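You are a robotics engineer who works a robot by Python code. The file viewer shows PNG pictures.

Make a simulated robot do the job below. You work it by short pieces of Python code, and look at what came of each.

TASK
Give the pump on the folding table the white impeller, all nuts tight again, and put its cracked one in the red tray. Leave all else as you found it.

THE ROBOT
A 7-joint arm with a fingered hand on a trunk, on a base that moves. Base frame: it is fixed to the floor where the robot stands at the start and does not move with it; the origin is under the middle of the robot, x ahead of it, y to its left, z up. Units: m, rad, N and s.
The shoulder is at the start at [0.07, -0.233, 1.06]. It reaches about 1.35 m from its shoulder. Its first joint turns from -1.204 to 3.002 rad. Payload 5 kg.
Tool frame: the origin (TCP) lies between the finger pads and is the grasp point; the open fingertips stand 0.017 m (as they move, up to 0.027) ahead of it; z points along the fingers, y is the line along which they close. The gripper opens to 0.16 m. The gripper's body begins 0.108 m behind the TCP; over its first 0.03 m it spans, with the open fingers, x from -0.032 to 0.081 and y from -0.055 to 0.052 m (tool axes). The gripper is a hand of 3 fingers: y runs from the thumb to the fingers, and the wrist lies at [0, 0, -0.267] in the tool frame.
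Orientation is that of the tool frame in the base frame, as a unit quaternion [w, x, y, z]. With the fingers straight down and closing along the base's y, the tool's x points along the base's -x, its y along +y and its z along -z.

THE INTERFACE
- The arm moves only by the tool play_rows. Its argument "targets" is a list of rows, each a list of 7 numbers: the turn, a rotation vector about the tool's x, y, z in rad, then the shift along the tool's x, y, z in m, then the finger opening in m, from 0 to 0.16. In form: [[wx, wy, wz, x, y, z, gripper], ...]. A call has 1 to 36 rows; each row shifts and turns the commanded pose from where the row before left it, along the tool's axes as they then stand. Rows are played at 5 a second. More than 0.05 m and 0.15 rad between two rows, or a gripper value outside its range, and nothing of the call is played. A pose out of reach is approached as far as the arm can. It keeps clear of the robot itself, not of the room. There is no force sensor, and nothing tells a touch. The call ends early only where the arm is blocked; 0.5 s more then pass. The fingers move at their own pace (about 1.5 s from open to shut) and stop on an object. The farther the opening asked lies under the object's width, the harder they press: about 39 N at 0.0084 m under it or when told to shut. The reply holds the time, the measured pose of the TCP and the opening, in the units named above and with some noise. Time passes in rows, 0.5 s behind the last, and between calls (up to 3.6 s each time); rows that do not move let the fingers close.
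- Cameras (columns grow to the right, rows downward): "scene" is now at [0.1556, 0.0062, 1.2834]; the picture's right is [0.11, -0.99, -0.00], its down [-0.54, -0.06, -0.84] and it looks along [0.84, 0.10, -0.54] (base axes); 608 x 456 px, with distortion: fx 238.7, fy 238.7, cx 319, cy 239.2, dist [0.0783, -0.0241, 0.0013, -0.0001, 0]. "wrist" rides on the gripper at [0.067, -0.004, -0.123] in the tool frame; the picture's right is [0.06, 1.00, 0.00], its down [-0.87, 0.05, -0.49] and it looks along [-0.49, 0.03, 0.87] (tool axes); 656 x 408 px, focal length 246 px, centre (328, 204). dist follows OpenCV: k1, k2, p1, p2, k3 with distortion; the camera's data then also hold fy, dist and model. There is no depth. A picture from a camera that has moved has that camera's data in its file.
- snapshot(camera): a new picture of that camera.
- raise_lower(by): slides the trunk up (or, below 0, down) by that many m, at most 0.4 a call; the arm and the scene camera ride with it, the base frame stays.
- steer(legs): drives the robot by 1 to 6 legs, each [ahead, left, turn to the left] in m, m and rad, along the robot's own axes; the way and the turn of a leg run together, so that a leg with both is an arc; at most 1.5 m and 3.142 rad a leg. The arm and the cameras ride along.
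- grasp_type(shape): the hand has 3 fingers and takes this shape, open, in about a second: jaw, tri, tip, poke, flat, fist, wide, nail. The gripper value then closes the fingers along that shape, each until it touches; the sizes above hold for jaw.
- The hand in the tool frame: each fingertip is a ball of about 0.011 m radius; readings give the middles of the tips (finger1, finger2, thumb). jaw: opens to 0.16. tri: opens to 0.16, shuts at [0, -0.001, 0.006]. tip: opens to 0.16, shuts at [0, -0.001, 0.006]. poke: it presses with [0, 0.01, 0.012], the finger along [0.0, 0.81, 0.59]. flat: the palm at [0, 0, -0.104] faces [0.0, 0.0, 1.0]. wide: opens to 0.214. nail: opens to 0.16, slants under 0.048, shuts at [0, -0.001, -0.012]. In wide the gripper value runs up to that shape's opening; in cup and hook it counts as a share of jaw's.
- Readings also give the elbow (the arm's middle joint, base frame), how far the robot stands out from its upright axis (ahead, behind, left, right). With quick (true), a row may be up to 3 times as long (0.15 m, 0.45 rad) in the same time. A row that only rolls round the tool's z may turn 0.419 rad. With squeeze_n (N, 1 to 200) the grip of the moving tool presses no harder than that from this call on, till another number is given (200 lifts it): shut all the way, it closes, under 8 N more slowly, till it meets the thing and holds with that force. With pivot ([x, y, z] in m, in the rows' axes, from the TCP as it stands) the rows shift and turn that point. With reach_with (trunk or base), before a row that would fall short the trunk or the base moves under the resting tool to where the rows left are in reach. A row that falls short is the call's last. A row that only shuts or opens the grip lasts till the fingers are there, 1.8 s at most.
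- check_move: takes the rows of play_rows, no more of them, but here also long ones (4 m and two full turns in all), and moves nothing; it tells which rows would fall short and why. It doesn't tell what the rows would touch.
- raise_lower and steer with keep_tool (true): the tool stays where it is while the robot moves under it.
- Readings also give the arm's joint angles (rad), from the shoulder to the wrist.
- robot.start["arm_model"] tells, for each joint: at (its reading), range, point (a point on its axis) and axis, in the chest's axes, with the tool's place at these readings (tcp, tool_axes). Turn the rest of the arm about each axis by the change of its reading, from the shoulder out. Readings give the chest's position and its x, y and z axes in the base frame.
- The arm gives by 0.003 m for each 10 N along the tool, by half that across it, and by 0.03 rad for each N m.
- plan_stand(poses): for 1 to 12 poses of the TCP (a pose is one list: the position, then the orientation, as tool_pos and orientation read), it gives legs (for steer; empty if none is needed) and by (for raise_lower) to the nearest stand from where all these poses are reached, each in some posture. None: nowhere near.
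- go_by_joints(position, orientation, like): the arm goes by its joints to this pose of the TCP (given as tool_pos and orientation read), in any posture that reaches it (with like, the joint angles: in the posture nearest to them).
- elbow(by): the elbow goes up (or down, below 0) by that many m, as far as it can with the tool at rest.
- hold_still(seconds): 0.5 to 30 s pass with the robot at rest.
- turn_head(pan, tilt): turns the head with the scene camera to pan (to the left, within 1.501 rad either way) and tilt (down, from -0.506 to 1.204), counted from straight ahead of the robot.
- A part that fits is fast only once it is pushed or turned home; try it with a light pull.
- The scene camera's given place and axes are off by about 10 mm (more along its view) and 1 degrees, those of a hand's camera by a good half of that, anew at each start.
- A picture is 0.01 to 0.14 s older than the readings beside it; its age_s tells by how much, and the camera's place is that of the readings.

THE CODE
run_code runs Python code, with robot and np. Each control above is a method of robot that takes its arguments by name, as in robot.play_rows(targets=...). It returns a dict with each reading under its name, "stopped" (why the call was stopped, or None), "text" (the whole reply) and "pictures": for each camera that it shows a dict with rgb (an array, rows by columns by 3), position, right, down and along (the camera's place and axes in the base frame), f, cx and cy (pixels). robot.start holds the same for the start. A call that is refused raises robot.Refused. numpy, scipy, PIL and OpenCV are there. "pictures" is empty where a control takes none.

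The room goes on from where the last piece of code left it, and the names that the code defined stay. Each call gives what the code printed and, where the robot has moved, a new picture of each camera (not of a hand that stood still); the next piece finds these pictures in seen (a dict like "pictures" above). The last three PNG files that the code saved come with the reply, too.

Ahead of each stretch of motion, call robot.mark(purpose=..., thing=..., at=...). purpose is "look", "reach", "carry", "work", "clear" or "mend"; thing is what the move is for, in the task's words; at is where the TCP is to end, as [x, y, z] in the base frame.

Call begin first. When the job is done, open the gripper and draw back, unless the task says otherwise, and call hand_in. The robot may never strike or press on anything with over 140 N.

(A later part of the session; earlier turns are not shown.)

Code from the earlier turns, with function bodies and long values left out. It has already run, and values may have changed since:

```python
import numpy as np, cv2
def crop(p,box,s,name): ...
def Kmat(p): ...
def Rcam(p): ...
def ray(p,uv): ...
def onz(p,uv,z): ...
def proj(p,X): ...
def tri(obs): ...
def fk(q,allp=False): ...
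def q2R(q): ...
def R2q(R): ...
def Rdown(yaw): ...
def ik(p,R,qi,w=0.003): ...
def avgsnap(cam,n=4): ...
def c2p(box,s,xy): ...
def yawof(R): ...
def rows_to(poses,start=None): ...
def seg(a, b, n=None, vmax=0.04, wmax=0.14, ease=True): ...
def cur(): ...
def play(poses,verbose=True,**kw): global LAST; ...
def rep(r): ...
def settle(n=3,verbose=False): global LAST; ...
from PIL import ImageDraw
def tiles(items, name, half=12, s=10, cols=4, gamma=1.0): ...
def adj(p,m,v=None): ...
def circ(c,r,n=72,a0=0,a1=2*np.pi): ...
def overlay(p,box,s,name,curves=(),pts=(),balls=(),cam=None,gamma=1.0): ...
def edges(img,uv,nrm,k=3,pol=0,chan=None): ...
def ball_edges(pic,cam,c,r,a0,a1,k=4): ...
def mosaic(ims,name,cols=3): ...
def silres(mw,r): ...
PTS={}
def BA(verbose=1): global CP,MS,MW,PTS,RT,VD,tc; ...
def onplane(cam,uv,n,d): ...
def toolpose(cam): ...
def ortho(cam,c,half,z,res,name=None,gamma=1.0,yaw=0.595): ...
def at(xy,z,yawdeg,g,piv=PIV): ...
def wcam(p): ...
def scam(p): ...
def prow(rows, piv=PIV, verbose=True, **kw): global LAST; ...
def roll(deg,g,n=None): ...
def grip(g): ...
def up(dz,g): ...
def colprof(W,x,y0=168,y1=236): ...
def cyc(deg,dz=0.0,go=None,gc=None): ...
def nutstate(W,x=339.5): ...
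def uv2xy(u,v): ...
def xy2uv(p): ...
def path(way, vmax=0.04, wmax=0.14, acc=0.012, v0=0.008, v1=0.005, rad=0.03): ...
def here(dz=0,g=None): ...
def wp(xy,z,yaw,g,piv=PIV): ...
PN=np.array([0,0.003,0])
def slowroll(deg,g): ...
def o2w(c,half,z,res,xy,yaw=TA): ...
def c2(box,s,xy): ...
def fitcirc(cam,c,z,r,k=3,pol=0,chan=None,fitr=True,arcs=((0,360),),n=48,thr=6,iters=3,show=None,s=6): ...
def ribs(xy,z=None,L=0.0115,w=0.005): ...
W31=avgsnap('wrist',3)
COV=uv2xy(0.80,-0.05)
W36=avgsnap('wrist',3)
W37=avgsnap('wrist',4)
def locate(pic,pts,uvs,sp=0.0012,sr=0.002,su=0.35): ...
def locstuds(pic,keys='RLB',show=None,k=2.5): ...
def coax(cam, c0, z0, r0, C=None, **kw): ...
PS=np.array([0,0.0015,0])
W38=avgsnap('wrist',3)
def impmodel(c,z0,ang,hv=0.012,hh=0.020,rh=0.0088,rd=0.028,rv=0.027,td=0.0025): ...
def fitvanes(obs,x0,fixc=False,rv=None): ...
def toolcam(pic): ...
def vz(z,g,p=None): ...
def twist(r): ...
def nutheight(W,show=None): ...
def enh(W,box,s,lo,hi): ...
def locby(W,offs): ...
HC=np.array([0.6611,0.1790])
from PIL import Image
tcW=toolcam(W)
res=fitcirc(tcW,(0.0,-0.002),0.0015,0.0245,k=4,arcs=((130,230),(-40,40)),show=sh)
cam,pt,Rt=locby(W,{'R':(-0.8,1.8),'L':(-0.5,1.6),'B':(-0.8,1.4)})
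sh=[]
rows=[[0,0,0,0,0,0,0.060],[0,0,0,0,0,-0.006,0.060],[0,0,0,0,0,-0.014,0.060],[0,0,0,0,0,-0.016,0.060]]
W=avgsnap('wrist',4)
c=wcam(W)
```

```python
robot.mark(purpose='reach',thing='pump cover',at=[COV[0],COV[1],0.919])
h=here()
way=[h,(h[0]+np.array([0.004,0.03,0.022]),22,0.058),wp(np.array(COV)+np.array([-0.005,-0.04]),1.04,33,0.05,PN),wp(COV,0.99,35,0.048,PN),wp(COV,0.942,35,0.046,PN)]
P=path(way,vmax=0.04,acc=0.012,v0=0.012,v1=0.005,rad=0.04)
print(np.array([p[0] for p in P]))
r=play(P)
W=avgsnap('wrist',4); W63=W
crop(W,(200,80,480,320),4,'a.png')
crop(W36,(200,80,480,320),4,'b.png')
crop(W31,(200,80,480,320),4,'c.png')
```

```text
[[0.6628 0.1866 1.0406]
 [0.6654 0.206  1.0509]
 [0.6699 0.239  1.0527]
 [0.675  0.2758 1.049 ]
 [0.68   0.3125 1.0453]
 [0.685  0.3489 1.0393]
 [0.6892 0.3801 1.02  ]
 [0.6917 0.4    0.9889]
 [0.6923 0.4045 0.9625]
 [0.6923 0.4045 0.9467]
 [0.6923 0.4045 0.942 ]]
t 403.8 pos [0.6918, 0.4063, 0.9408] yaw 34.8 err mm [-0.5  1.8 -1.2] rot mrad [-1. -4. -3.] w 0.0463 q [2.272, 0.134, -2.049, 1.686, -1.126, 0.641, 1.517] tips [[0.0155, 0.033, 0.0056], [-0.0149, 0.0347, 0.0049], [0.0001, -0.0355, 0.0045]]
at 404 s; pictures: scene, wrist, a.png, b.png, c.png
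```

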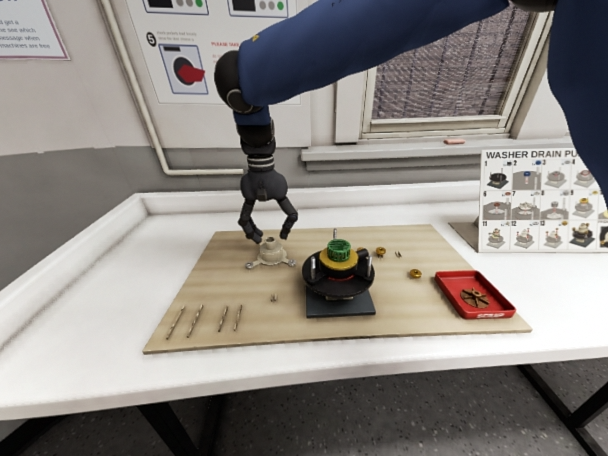

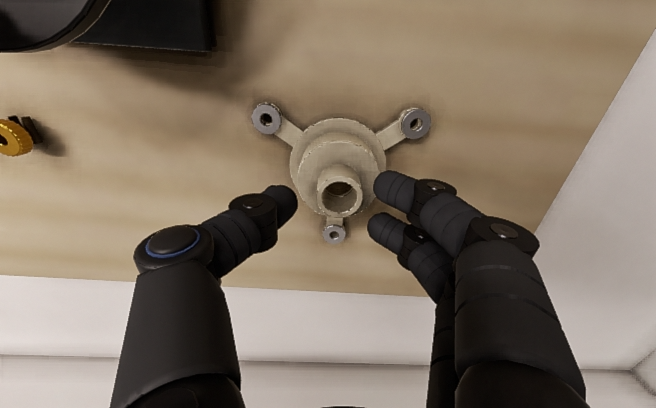

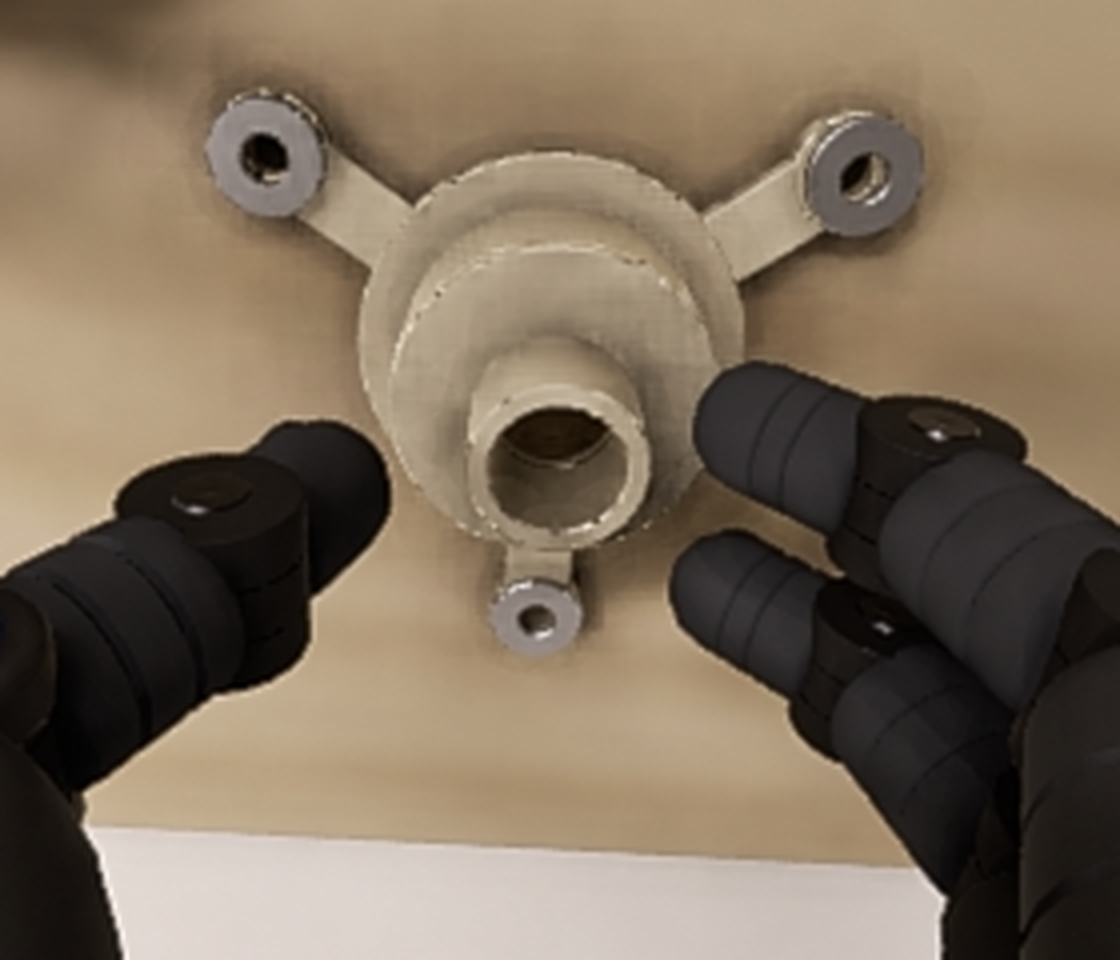

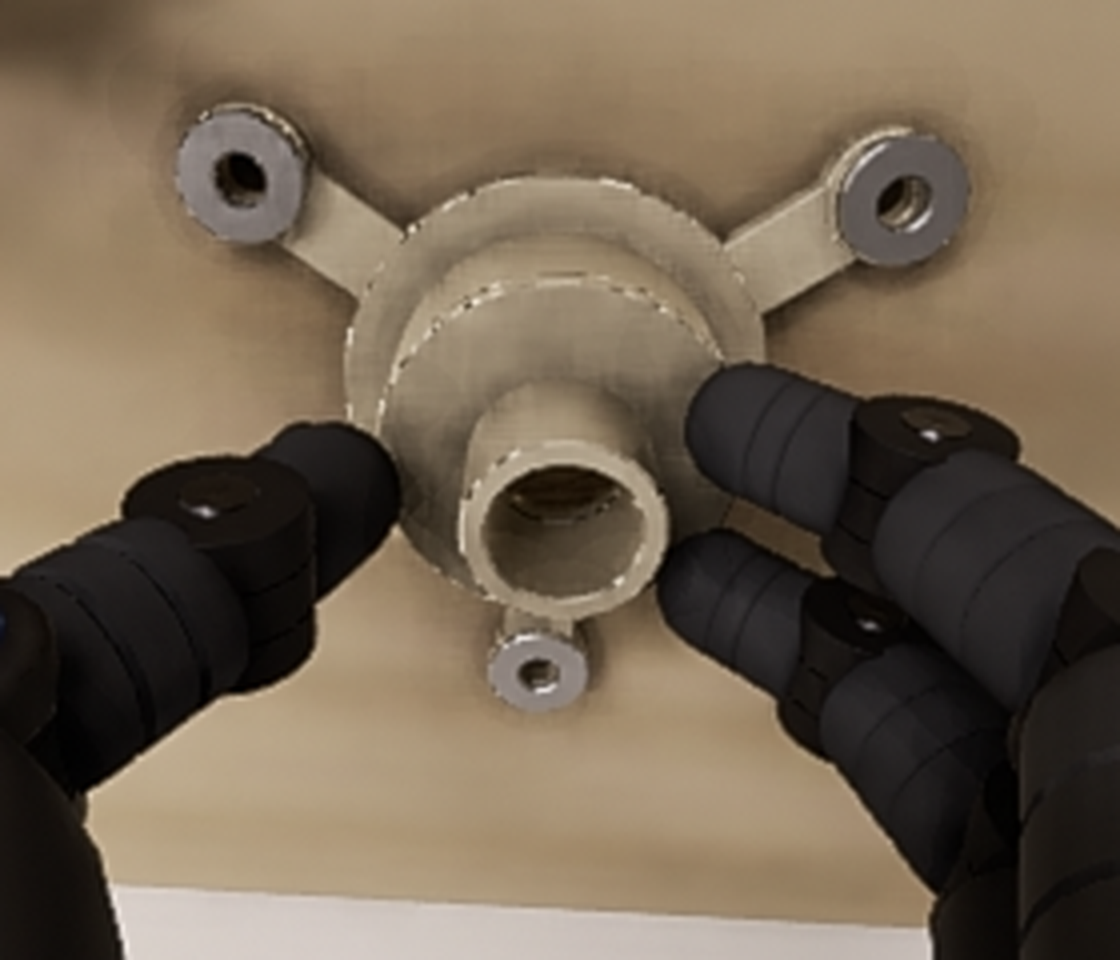

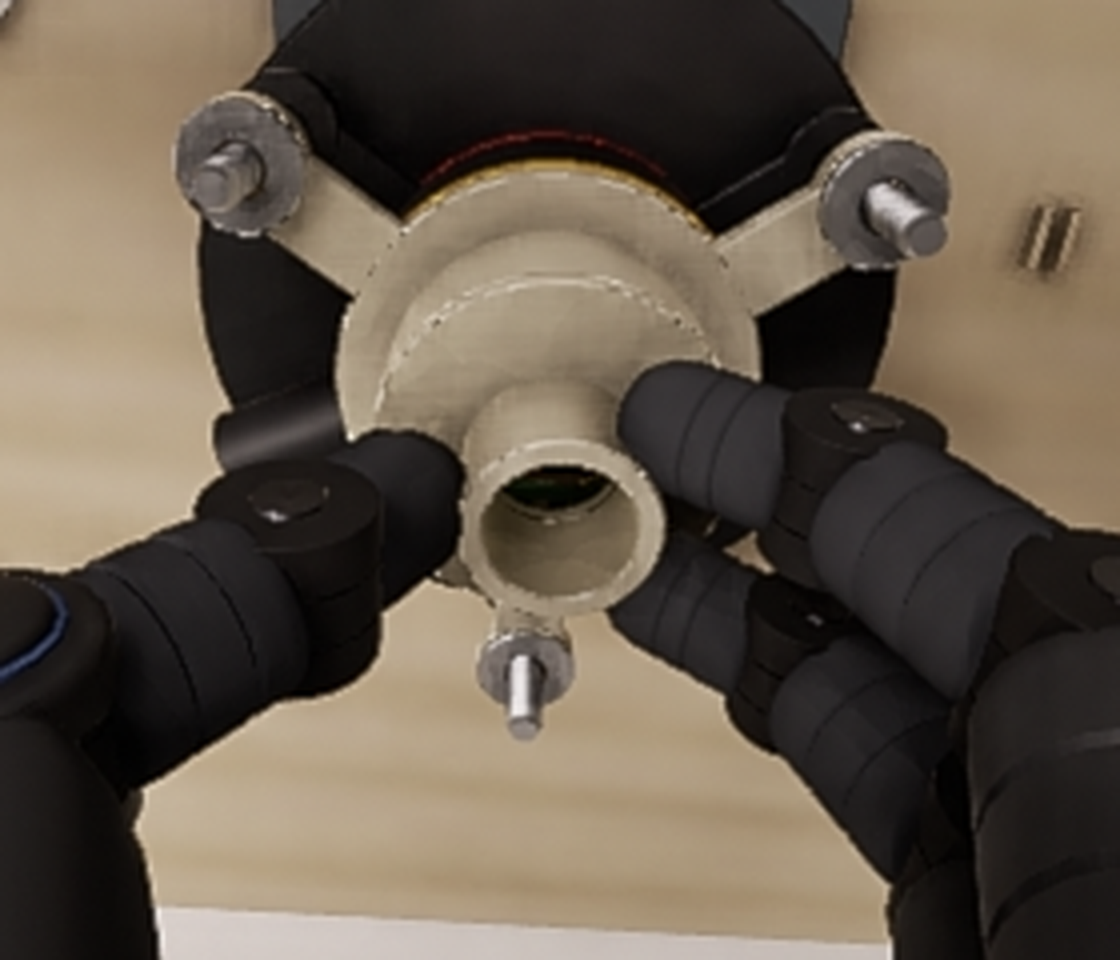

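```python
W=avgsnap('wrist',12); W63=W
tcW=toolcam(W)
def orth(cam,cx,cy,z,half,s,gamma=1.0):
    n=int(2*half*s)
    xs=cx+half-(np.arange(n)+0.5)/s; ys=cy+half-(np.arange(n)+0.5)/s
    X,Y=np.meshgrid(xs,ys,indexing='ij')
    uv=proj(cam,np.c_[X.ravel(),Y.ravel(),np.full(X.size,z)])
    im=cv2.remap(np.asarray(cam['rgb'],np.float32),uv[:,0].reshape(n,n).astype(np.float32),uv[:,1].reshape(n,n).astype(np.float32),cv2.INTER_CUBIC)
    im=(255*(np.clip(im,0,255)/255)**gamma).astype(np.uint8)
    return Image.fromarray(im)
sh=[]
sp=fitcirc(tcW,(0.0,-0.003),-0.0204,0.0155,k=3,show=sh); print('spout',sp)
spi=fitcirc(tcW,sp[0],-0.0204,0.012,k=2,show=sh); print('spout in',spi)
fl=fitcirc(tcW,(0.0,-0.003),-0.0765,0.0415,k=3,arcs=((-45,45),(70,110),(-95,-75)),show=sh); print('flange',fl)
ws={}
for k,uv in dict(R=(266.5,118.7),L=(416,123.7),B=(334,234.3)).items():
    c0=onz(tcW,uv,-0.0704); c0=np.ravel(c0)[:2]
    o=fitcirc(tcW,c0,-0.0704,0.0115,k=2,show=sh); 
    print(k,c0,o); ws[k]=o
mosaic(sh,'a.png',cols=3)
mosaic([orth(tcW,ws[k][0][0],ws[k][0][1],-0.0704,0.016,15000) for k in 'RLB'],'b.png',cols=3)
```

```text
spout (array([ 0.0006, -0.0037]), np.float64(0.014149319443054642), 42, 0.00026440903916814026)
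spout in (array([-0.0017, -0.0041]), np.float64(0.012146111214597492), 48, 0.00012193620340650996)
flange (array([-0.0016, -0.0043]), np.float64(0.042763657090347656), 19, 9.164995379083024e-05)
R [0.0378 0.0547] (array([0.0373, 0.0553]), np.float64(0.011011186003298135), 48, 0.00013478413701530426)
L [ 0.0414 -0.0631] (array([ 0.0412, -0.0628]), np.float64(0.011572402342650945), 47, 0.0001872562226738258)
B [-0.0706 -0.0064] (array([-0.0708, -0.0059]), np.float64(0.011254417881799643), 47, 0.0002374355007932205)
at 404 s; pictures: a.png, b.png
```

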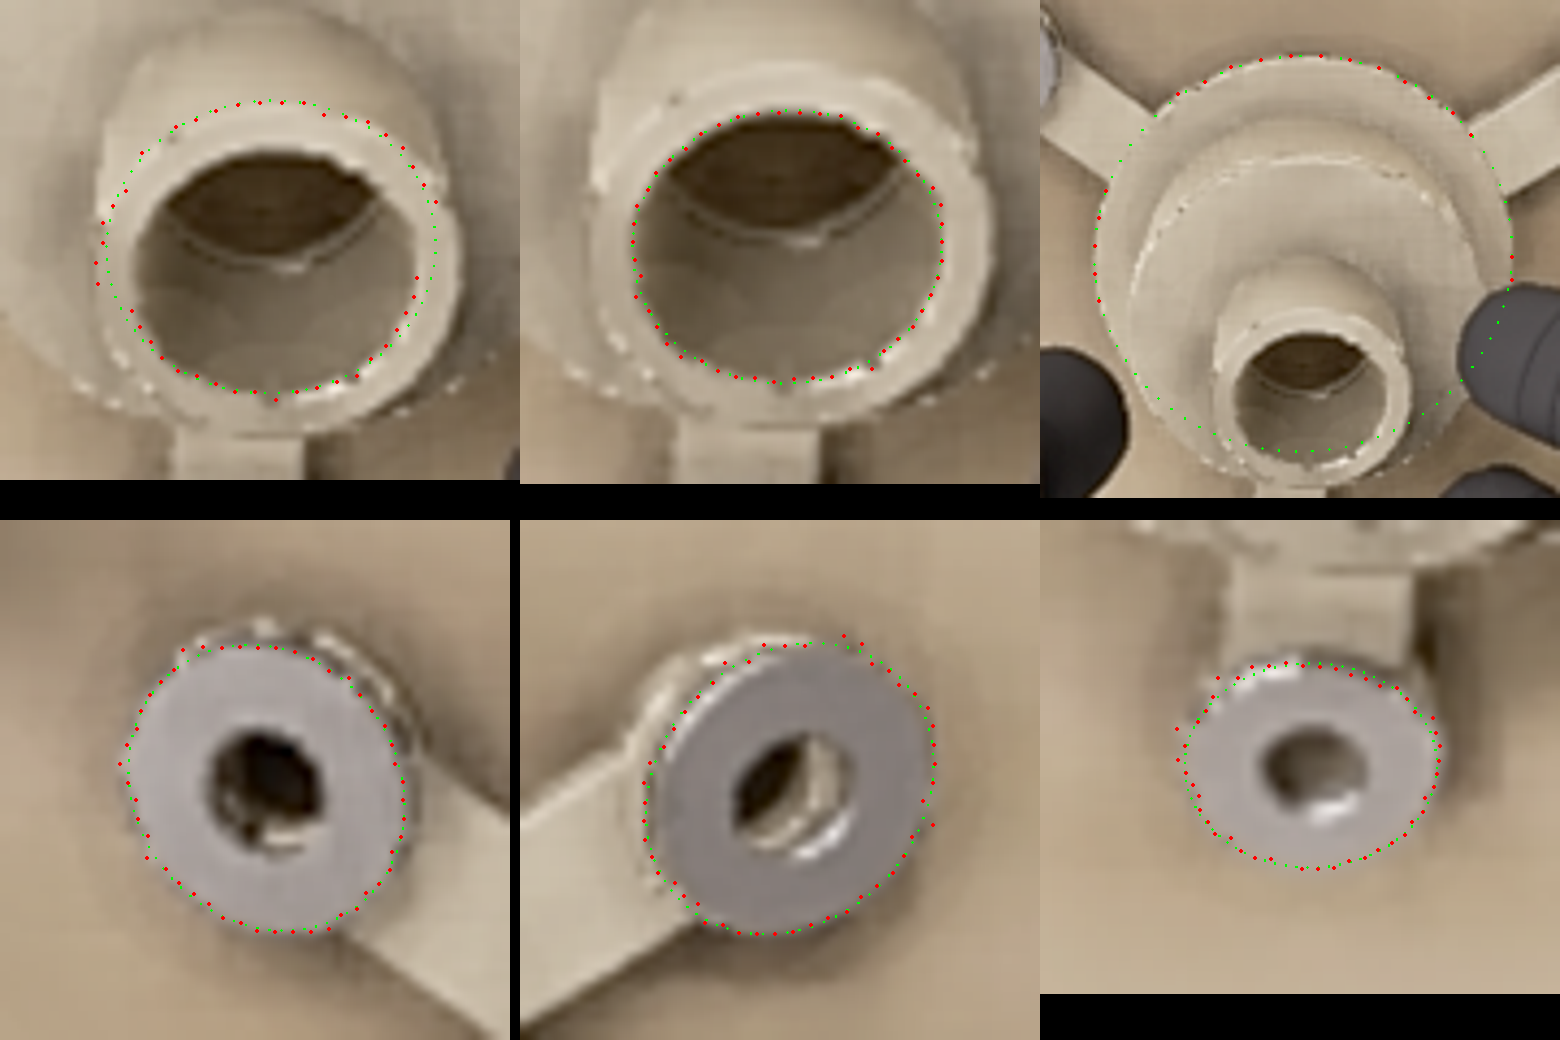

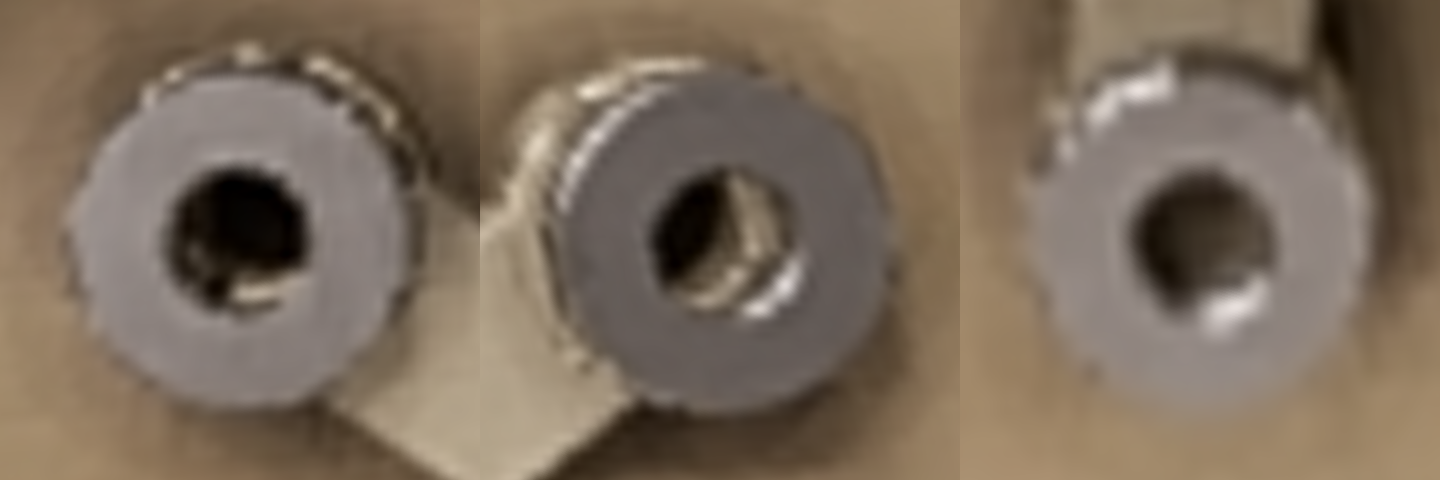

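```python
sh=[]; bo={}
for k,c0 in dict(R=(0.0373,0.0553),L=(0.0412,-0.0628),B=(-0.0708,-0.0059)).items():
    print(k,fitcirc(tcW,c0,-0.0704,0.0048,k=1.5,show=sh))
# ortho views with nominal ear circles
def drawc(im,cx,cy,half,s,c,r,col,z=None,zr=None,cam=None):
    d=ImageDraw.Draw(im)
    for a in np.linspace(0,2*np.pi,60,endpoint=False):
        X=np.array([c[0]+r*np.cos(a),c[1]+r*np.sin(a),z if z is not None else 0])
        if z is not None:
            o=np.array(cam['position']); X=o+(X-o)*(zr-o[2])/(X[2]-o[2])
        u=(cy+half-X[1])*s; v=(cx+half-X[0])*s
        d.ellipse((u-1,v-1,u+1,v+1),fill=col)
C0=np.array([-0.0016,-0.0042]); dl=1.4
ims=[]
for k,a in dict(R=55,L=-55,B=180).items():
    e=C0+0.07*np.array([np.cos(np.radians(a+dl)),np.sin(np.radians(a+dl))])
    im=orth(tcW,e[0],e[1],-0.0734,0.02,12500,0.8)
    drawc(im,e[0],e[1],0.02,12500,e,0.0115,(0,255,0),-0.0734,-0.0734,tcW)
    drawc(im,e[0],e[1],0.02,12500,e,0.005,(255,0,0),-0.0734,-0.0734,tcW)
    drawc(im,e[0],e[1],0.02,12500,e,0.0115,(0,0,255),-0.0804,-0.0734,tcW)
    ims.append(im); print(k,e)
mosaic(ims,'b.png',cols=3); mosaic(sh,'a.png',cols=3)
orth(tcW,-0.005,-0.004,-0.0734,0.09,6000,0.9).save('c.png')
```

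```text
R (array([0.0374, 0.0556]), np.float64(0.004716103125686919), 48, 0.00015945505115903553)
L (array([ 0.041 , -0.0627]), np.float64(0.0043835750710228254), 48, 0.0001661115919583834)
B (array([-0.0707, -0.0061]), np.float64(0.004482159396199023), 48, 0.00013509374923140844)
R [0.0371 0.0541]
L [ 0.0399 -0.0605]
B [-0.0716 -0.0059]
at 404 s; pictures: b.png, a.png, c.png
```

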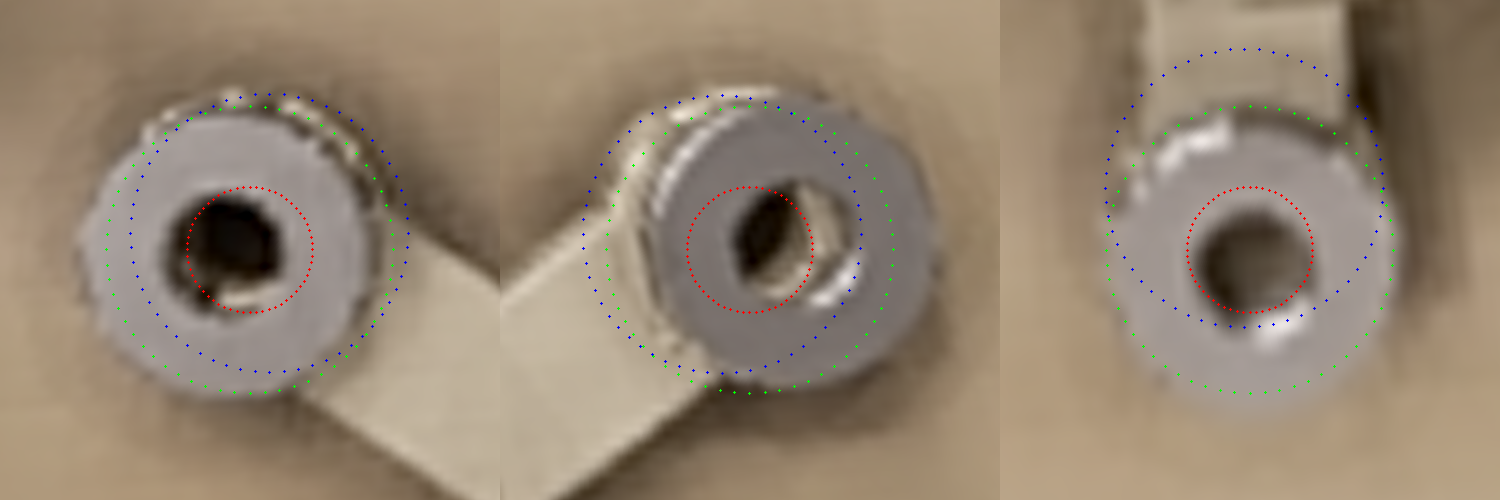

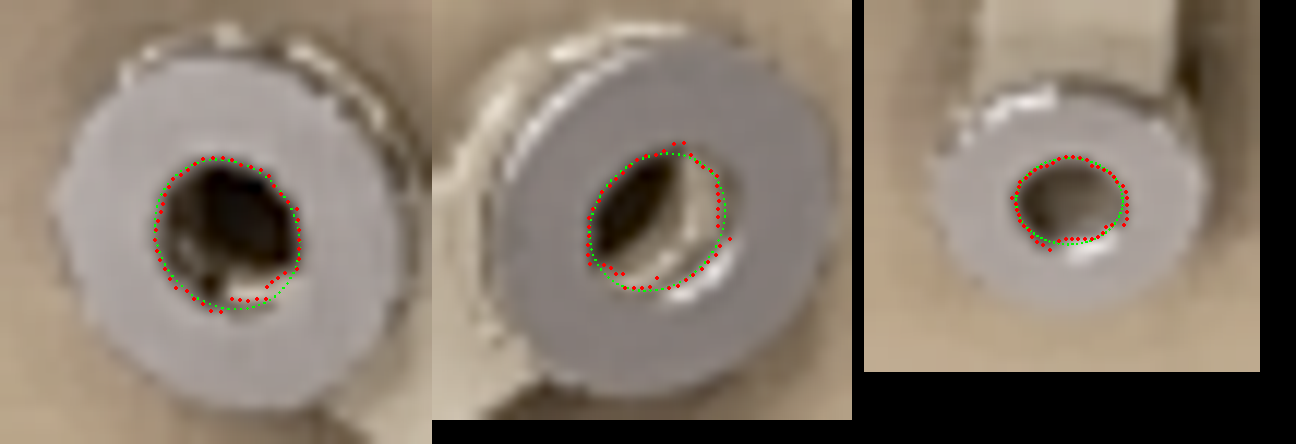

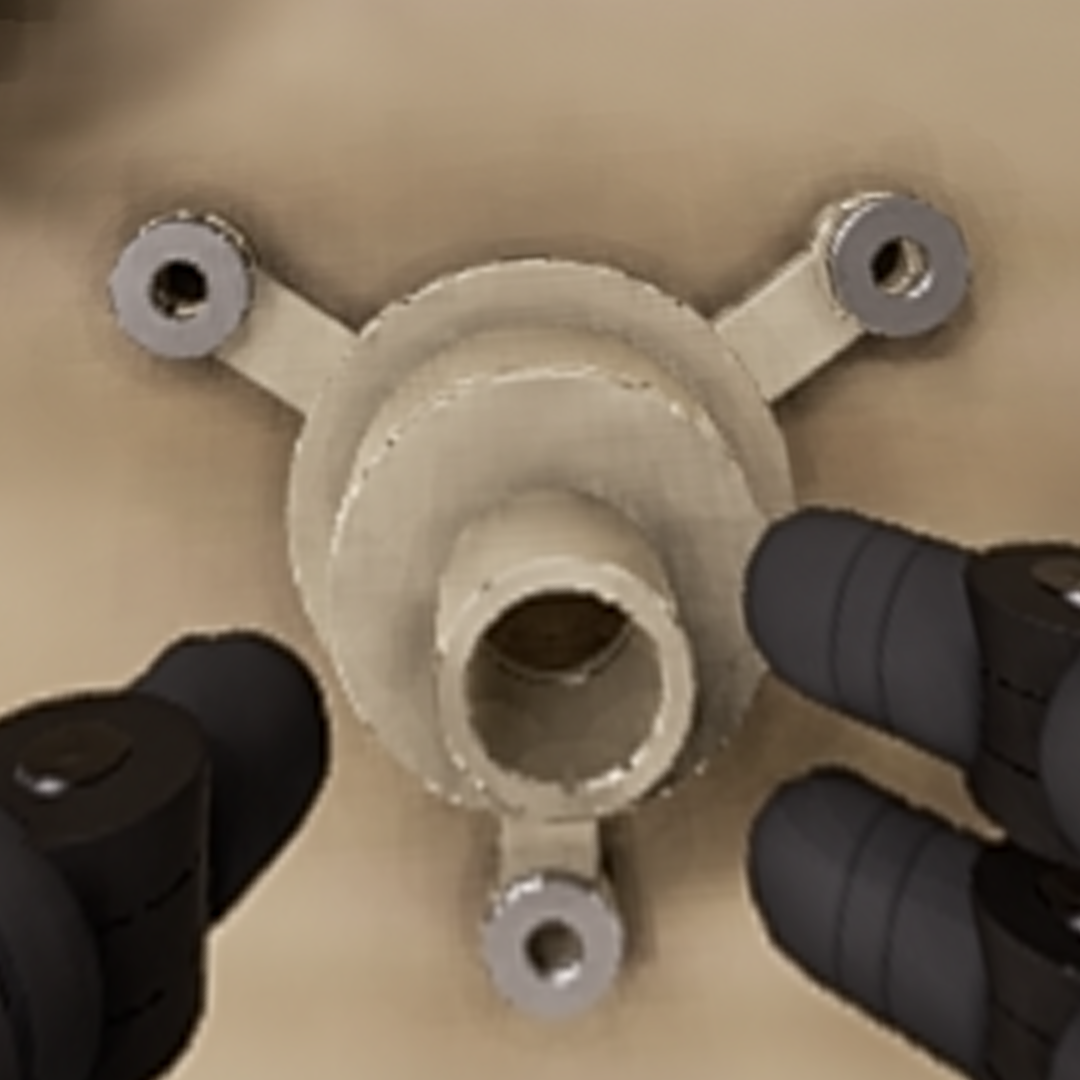

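```python
ims=[]
for nm in ['W31','W32','W33','W34','W35','W36']:
    Wx=globals()[nm]; t=toolcam(Wx); out={}
    for k,c0 in dict(R=(0.0373,0.0553),L=(0.0412,-0.062),B=(-0.0708,-0.0059)).items():
        o=fitcirc(t,c0,-0.0485,0.0113,k=3,fitr=False); out[k]=o[0]
    spi=fitcirc(t,(-0.001,-0.003),0.0015,0.012,k=3)
    print(nm,toolpose(wcam(Wx))[0],{k:np.round(v*1000,1) for k,v in out.items()},'RL',round(np.linalg.norm(out['R']-out['L'])*1000,1),'RB',round(np.linalg.norm(out['R']-out['B'])*1000,1),'LB',round(np.linalg.norm(out['B']-out['L'])*1000,1),np.round(spi[0]*1000,1),round(spi[1]*1000,2))
    a=orth(t,0.038,0.055,-0.0485,0.02,6000,0.8); b=orth(t,0.04,-0.06,-0.0485,0.02,6000,0.8)
    im=Image.new('RGB',(480,240)); im.paste(a,(0,0)); im.paste(b,(240,0)); ims.append(im)
out=Image.new('RGB',(1440,490))
for i,im in enumerate(ims): out.paste(im,((i%3)*480,(i//3)*245))
out.save('a.png')
```

```text
W31 [0.6631 0.1772 1.0283] {'R': array([39.4, 54.5]), 'L': array([ 40.6, -59.9]), 'B': array([-69.6,  -3.1])} RL 114.4 RB 123.3 LB 124.0 [-1.  -3.8] 12.04
W32 [0.6627 0.1782 1.0416] {'R': array([39.6, 54.8]), 'L': array([ 40.7, -59.7]), 'B': array([-69.2,  -3. ])} RL 114.5 RB 123.2 LB 123.6 [-0.9 -4. ] 11.97
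W33 [0.6647 0.176  1.0834] {'R': array([39. , 56.1]), 'L': array([ 40.3, -59.8]), 'B': array([-70.6,  -3. ])} RL 115.9 RB 124.4 LB 124.6 [-0.6 -3.7] 11.99
W34 [0.6936 0.4044 0.9262] {'R': array([38.1, 55.9]), 'L': array([ 40. , -59.8]), 'B': array([-70.6,  -3.6])} RL 115.7 RB 124.0 LB 124.1 [-0.6 -3.6] 12.15
W35 [0.6948 0.4047 0.9176] {'R': array([39.1, 54. ]), 'L': array([ 40.7, -62.5]), 'B': array([-69.7,  -5.2])} RL 116.6 RB 123.8 LB 124.4 [-0.9 -4.2] 12.1
W36 [0.6929 0.4044 0.9189] {'R': array([38.2, 54.4]), 'L': array([ 41.3, -63.5]), 'B': array([-70. ,  -6.3])} RL 117.9 RB 124.1 LB 125.1 [-1.2 -4.3] 12.13
at 404 s; pictures: a.png
```

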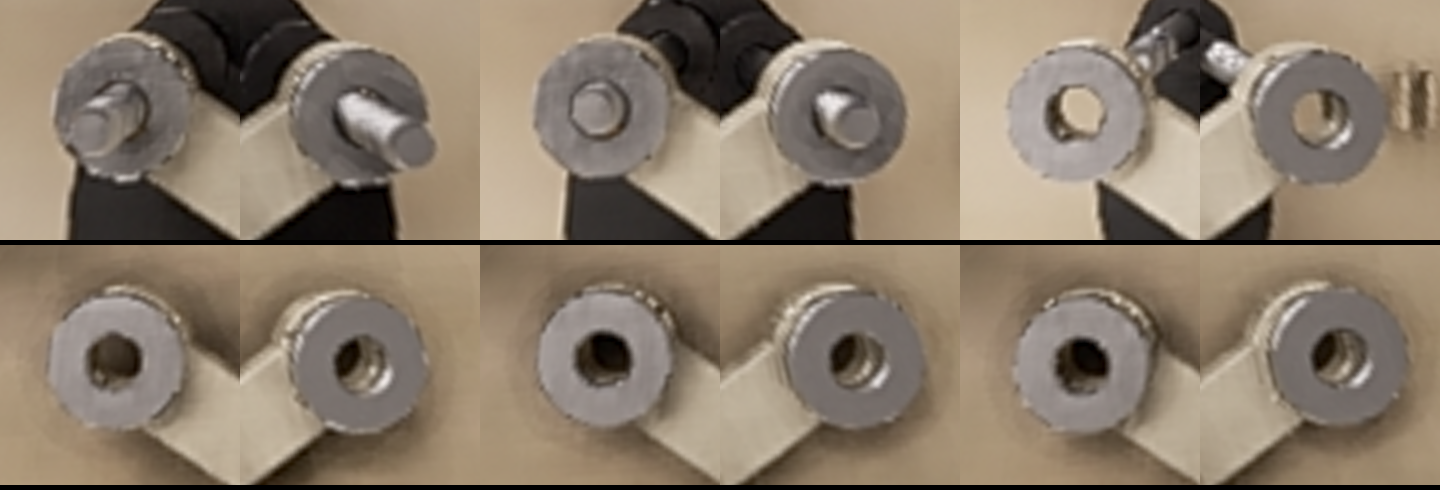

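```python
h=cur(); tgt=h[0]+h[1]@np.array([0.0344,0.003,0.0595])
robot.mark(purpose='mend',thing='washers on the pump cover',at=[float(x) for x in tgt])
fx=np.array([0.12,0.22,0.26,0.22,0.12,0.06,0,0,0]); fz=np.array([0.001,0.002,0.004,0.006,0.009,0.012,0.011,0.007,0.003])
rows=[[0,0,0,0.0344*a,0.003*a,b,0.152] for a,b in zip(fx,fz)]
print(fz.sum())
r=prow(rows,piv=PN)
W=avgsnap('wrist',8); W64=W
Image.fromarray(np.asarray(W['rgb']).astype(np.uint8)).resize((1312,816),Image.LANCZOS).save('a.png')
```

```text
0.05499999999999999
t 406.2 pos [0.6626, 0.3887, 0.8865] yaw 34.8 err mm [ 0.2  1.4 -0.5] rot mrad [-1. -4. -3.] w 0.1513 q [2.224, 0.15, -2.037, 1.796, -1.08, 0.545, 1.618] tips [[0.0148, 0.0867, 0.0065], [-0.0146, 0.0862, 0.0065], [-0.0006, -0.0875, 0.0052]]
at 406 s; pictures: scene, wrist, a.png
```

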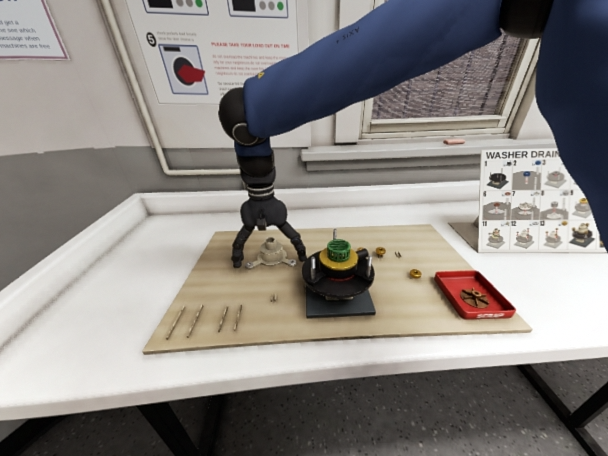

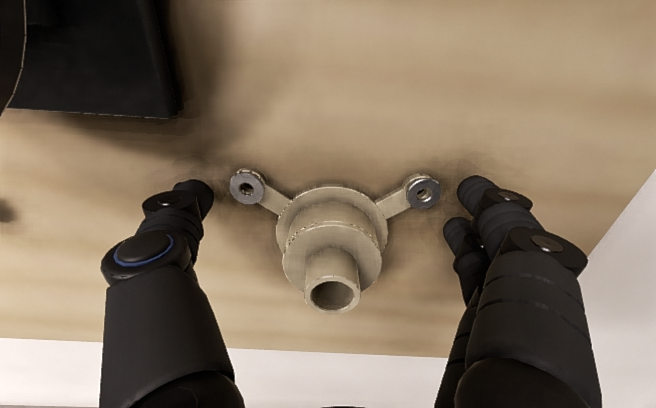

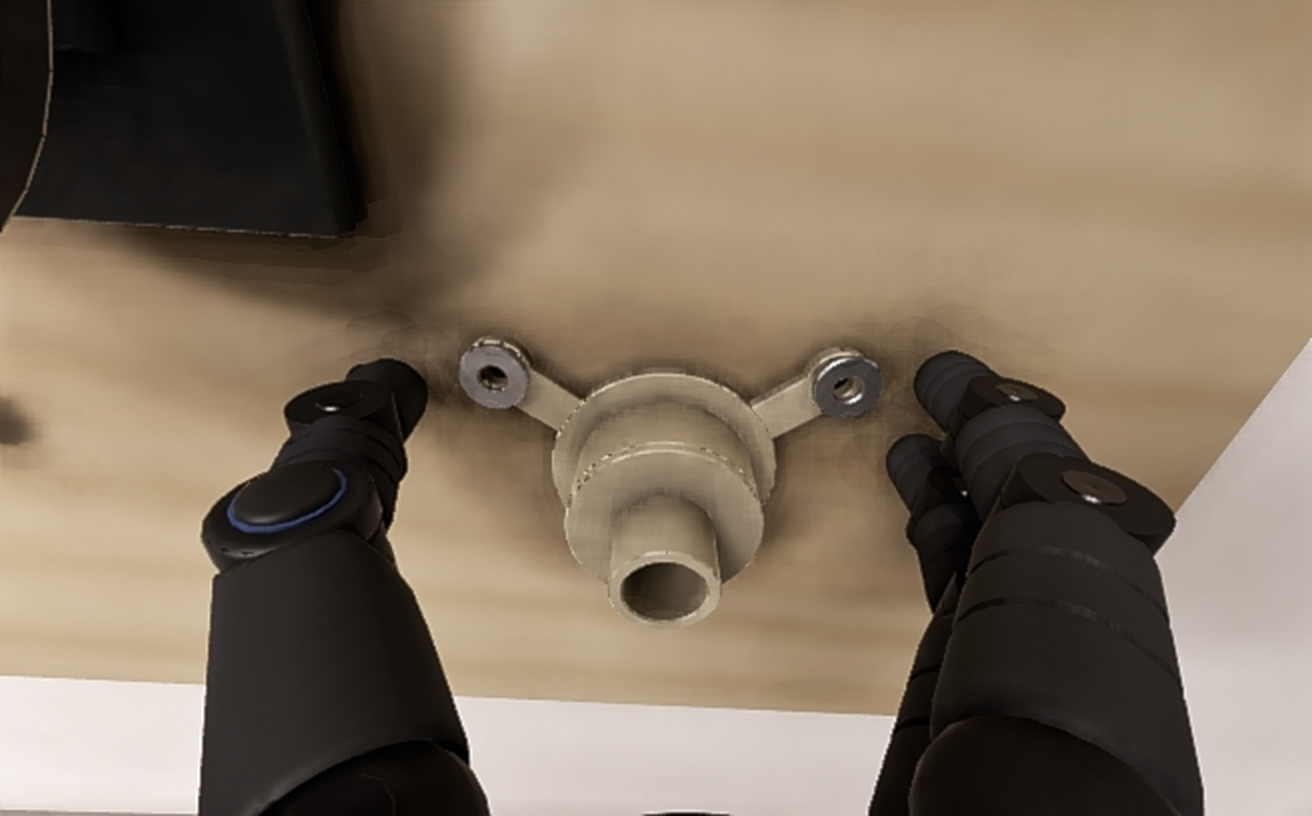

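```python
def washers(W,z,init,show=None):
    t=toolcam(W); out={}
    for k,c0 in init.items():
        o=fitcirc(t,c0,z,0.0112,k=2,fitr=True,show=show); b=fitcirc(t,o[0],z,0.0047,k=1.5,fitr=True,show=show)
        out[k]=(o[0]+b[0])/2
        print(k,'outer',np.round(o[0]*1000,1),round(o[1]*1000,1),'bore',np.round(b[0]*1000,1),round(b[1]*1000,1))
    if 'R' in out and 'L' in out: print('RL',round(np.linalg.norm(out['R']-out['L'])*1000,1))
    return out
t=toolcam(W); zz=0.8704-0.8865
init={k:np.ravel(onz(t,uv,zz))[:2] for k,uv in dict(R=(246.3,188),L=(423,193.7)).items()}
print(init)
sh=[]; w_=washers(W,zz,init,sh)
print(fitcirc(t,(-0.036,-0.001),0.034,0.012,k=4,show=sh))
print(fitcirc(t,(-0.036,-0.001),zz-0.006,0.0428,k=3,arcs=((-45,45),(70,100),(-100,-75)),show=sh))
mosaic(sh,'b.png',cols=3)
balls=[(np.array([0.015,-(0.076+0.011),-0.006]),0.011),(np.array([-0.015,-(0.076+0.011),-0.006]),0.011),(np.array([0,0.076+0.012,-0.005]),0.011)]
try:
    overlay(W,(160,140,520,260),4,'a.png',balls=balls,cam=t,gamma=0.7)
except Exception as e: print(e)
```

```text
{'R': array([0.0033, 0.0579]), 'L': array([ 0.0069, -0.0596])}
R outer [ 2.6 58.2] 11.3 bore [ 2.7 58.1] 4.7
L outer [  6.8 -59.6] 11.5 bore [  7.1 -60.1] 4.6
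RL 118.1
(array([-0.0369, -0.0013]), np.float64(0.01213010483348195), 48, 0.00016206370622570947)
(array([-0.0373, -0.0014]), np.float64(0.043044864505872124), 19, 8.014647632428873e-05)
at 406 s; pictures: b.png, a.png
```

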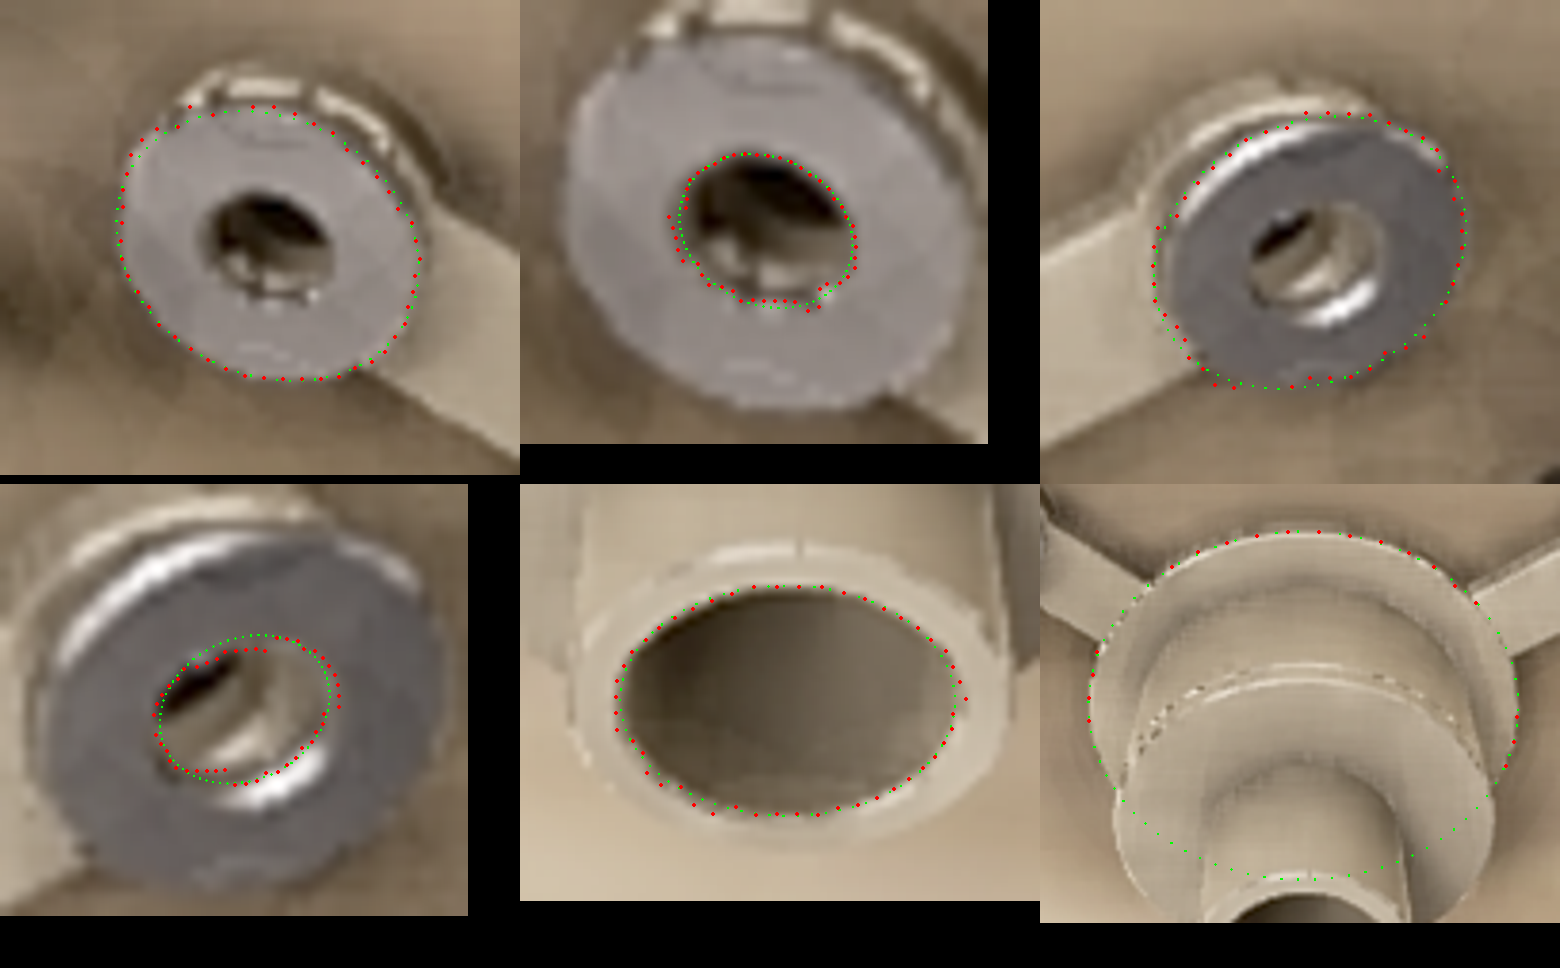

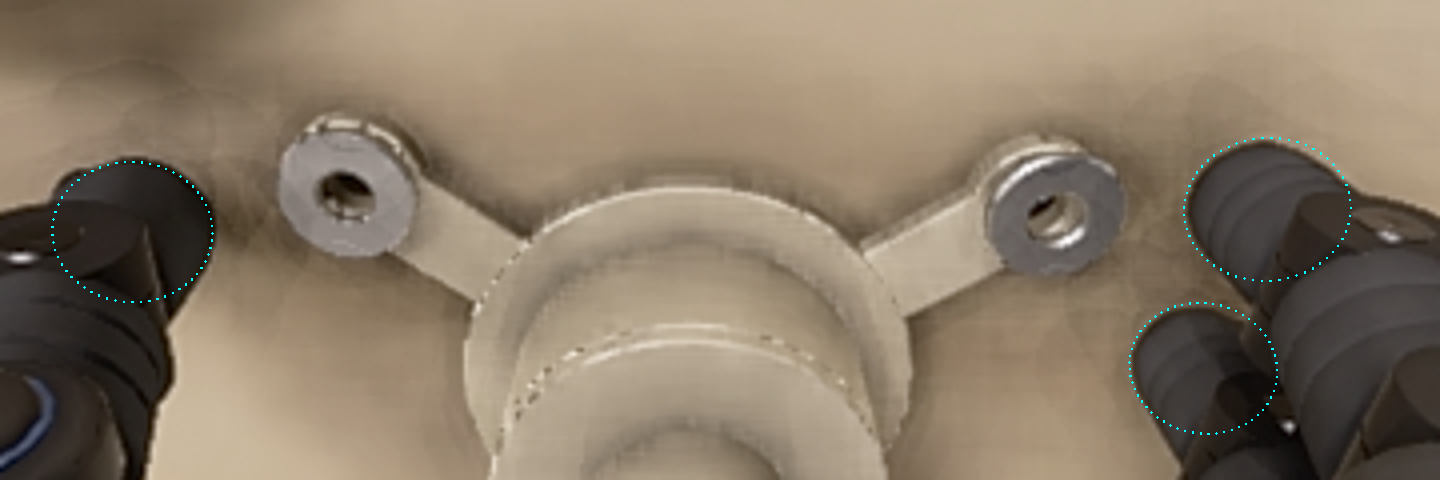

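```python
rows=[[0,0,0,0,0,0.003,0.147],[0,0,0,0,0,0.003,0.143],[0,0,0,0,0,0,0.143],[0,0,0,0,0,0,0.135]]
r=prow(rows,piv=PN,squeeze_n=2)
W=avgsnap('wrist',8); W65=W; t=toolcam(W)
zz=0.8704-0.8806
sh=[]; w_=washers(W,zz,{'R':(0.0026,0.058),'L':(0.0069,-0.059)},sh)
print(fitcirc(t,(-0.037,-0.001),zz+0.05,0.012,k=4))
print(fitcirc(t,(-0.037,-0.001),zz-0.006,0.0428,k=3,arcs=((-45,45),(70,100),(-100,-75))))
def tipballs(g): return [(np.array([0.015,-(g/2+0.011),-0.006]),0.011),(np.array([-0.015,-(g/2+0.011),-0.006]),0.011),(np.array([0,g/2+0.012,-0.005]),0.011)]
overlay(W,(160,140,520,260),4,'a.png',balls=tipballs(0.135),cam=t,gamma=0.7)
mosaic(sh,'b.png',cols=2)
```

```text
t 408.1 pos [0.6624, 0.3873, 0.8814] yaw 34.8 err mm [0.  0.  0.4] rot mrad [-1. -4. -3.] w 0.1365 q [2.217, 0.148, -2.039, 1.798, -1.079, 0.536, 1.621] tips [[0.0143, 0.0781, 0.0066], [-0.0148, 0.0778, 0.0063], [0.0007, -0.0787, 0.0053]]
R outer [ 3.5 57.3] 11.4 bore [ 3.4 56.8] 4.6
L outer [  6.4 -59.7] 11.1 bore [  6.3 -59.6] 5.1
RL 116.7
(array([-0.0364, -0.001 ]), np.float64(0.012075658357365697), 48, 0.00012777963790489618)
(array([-0.0367, -0.0009]), np.float64(0.04280474610687281), 19, 4.047221140785623e-05)
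at 408 s; pictures: scene, wrist, a.png, b.png
```

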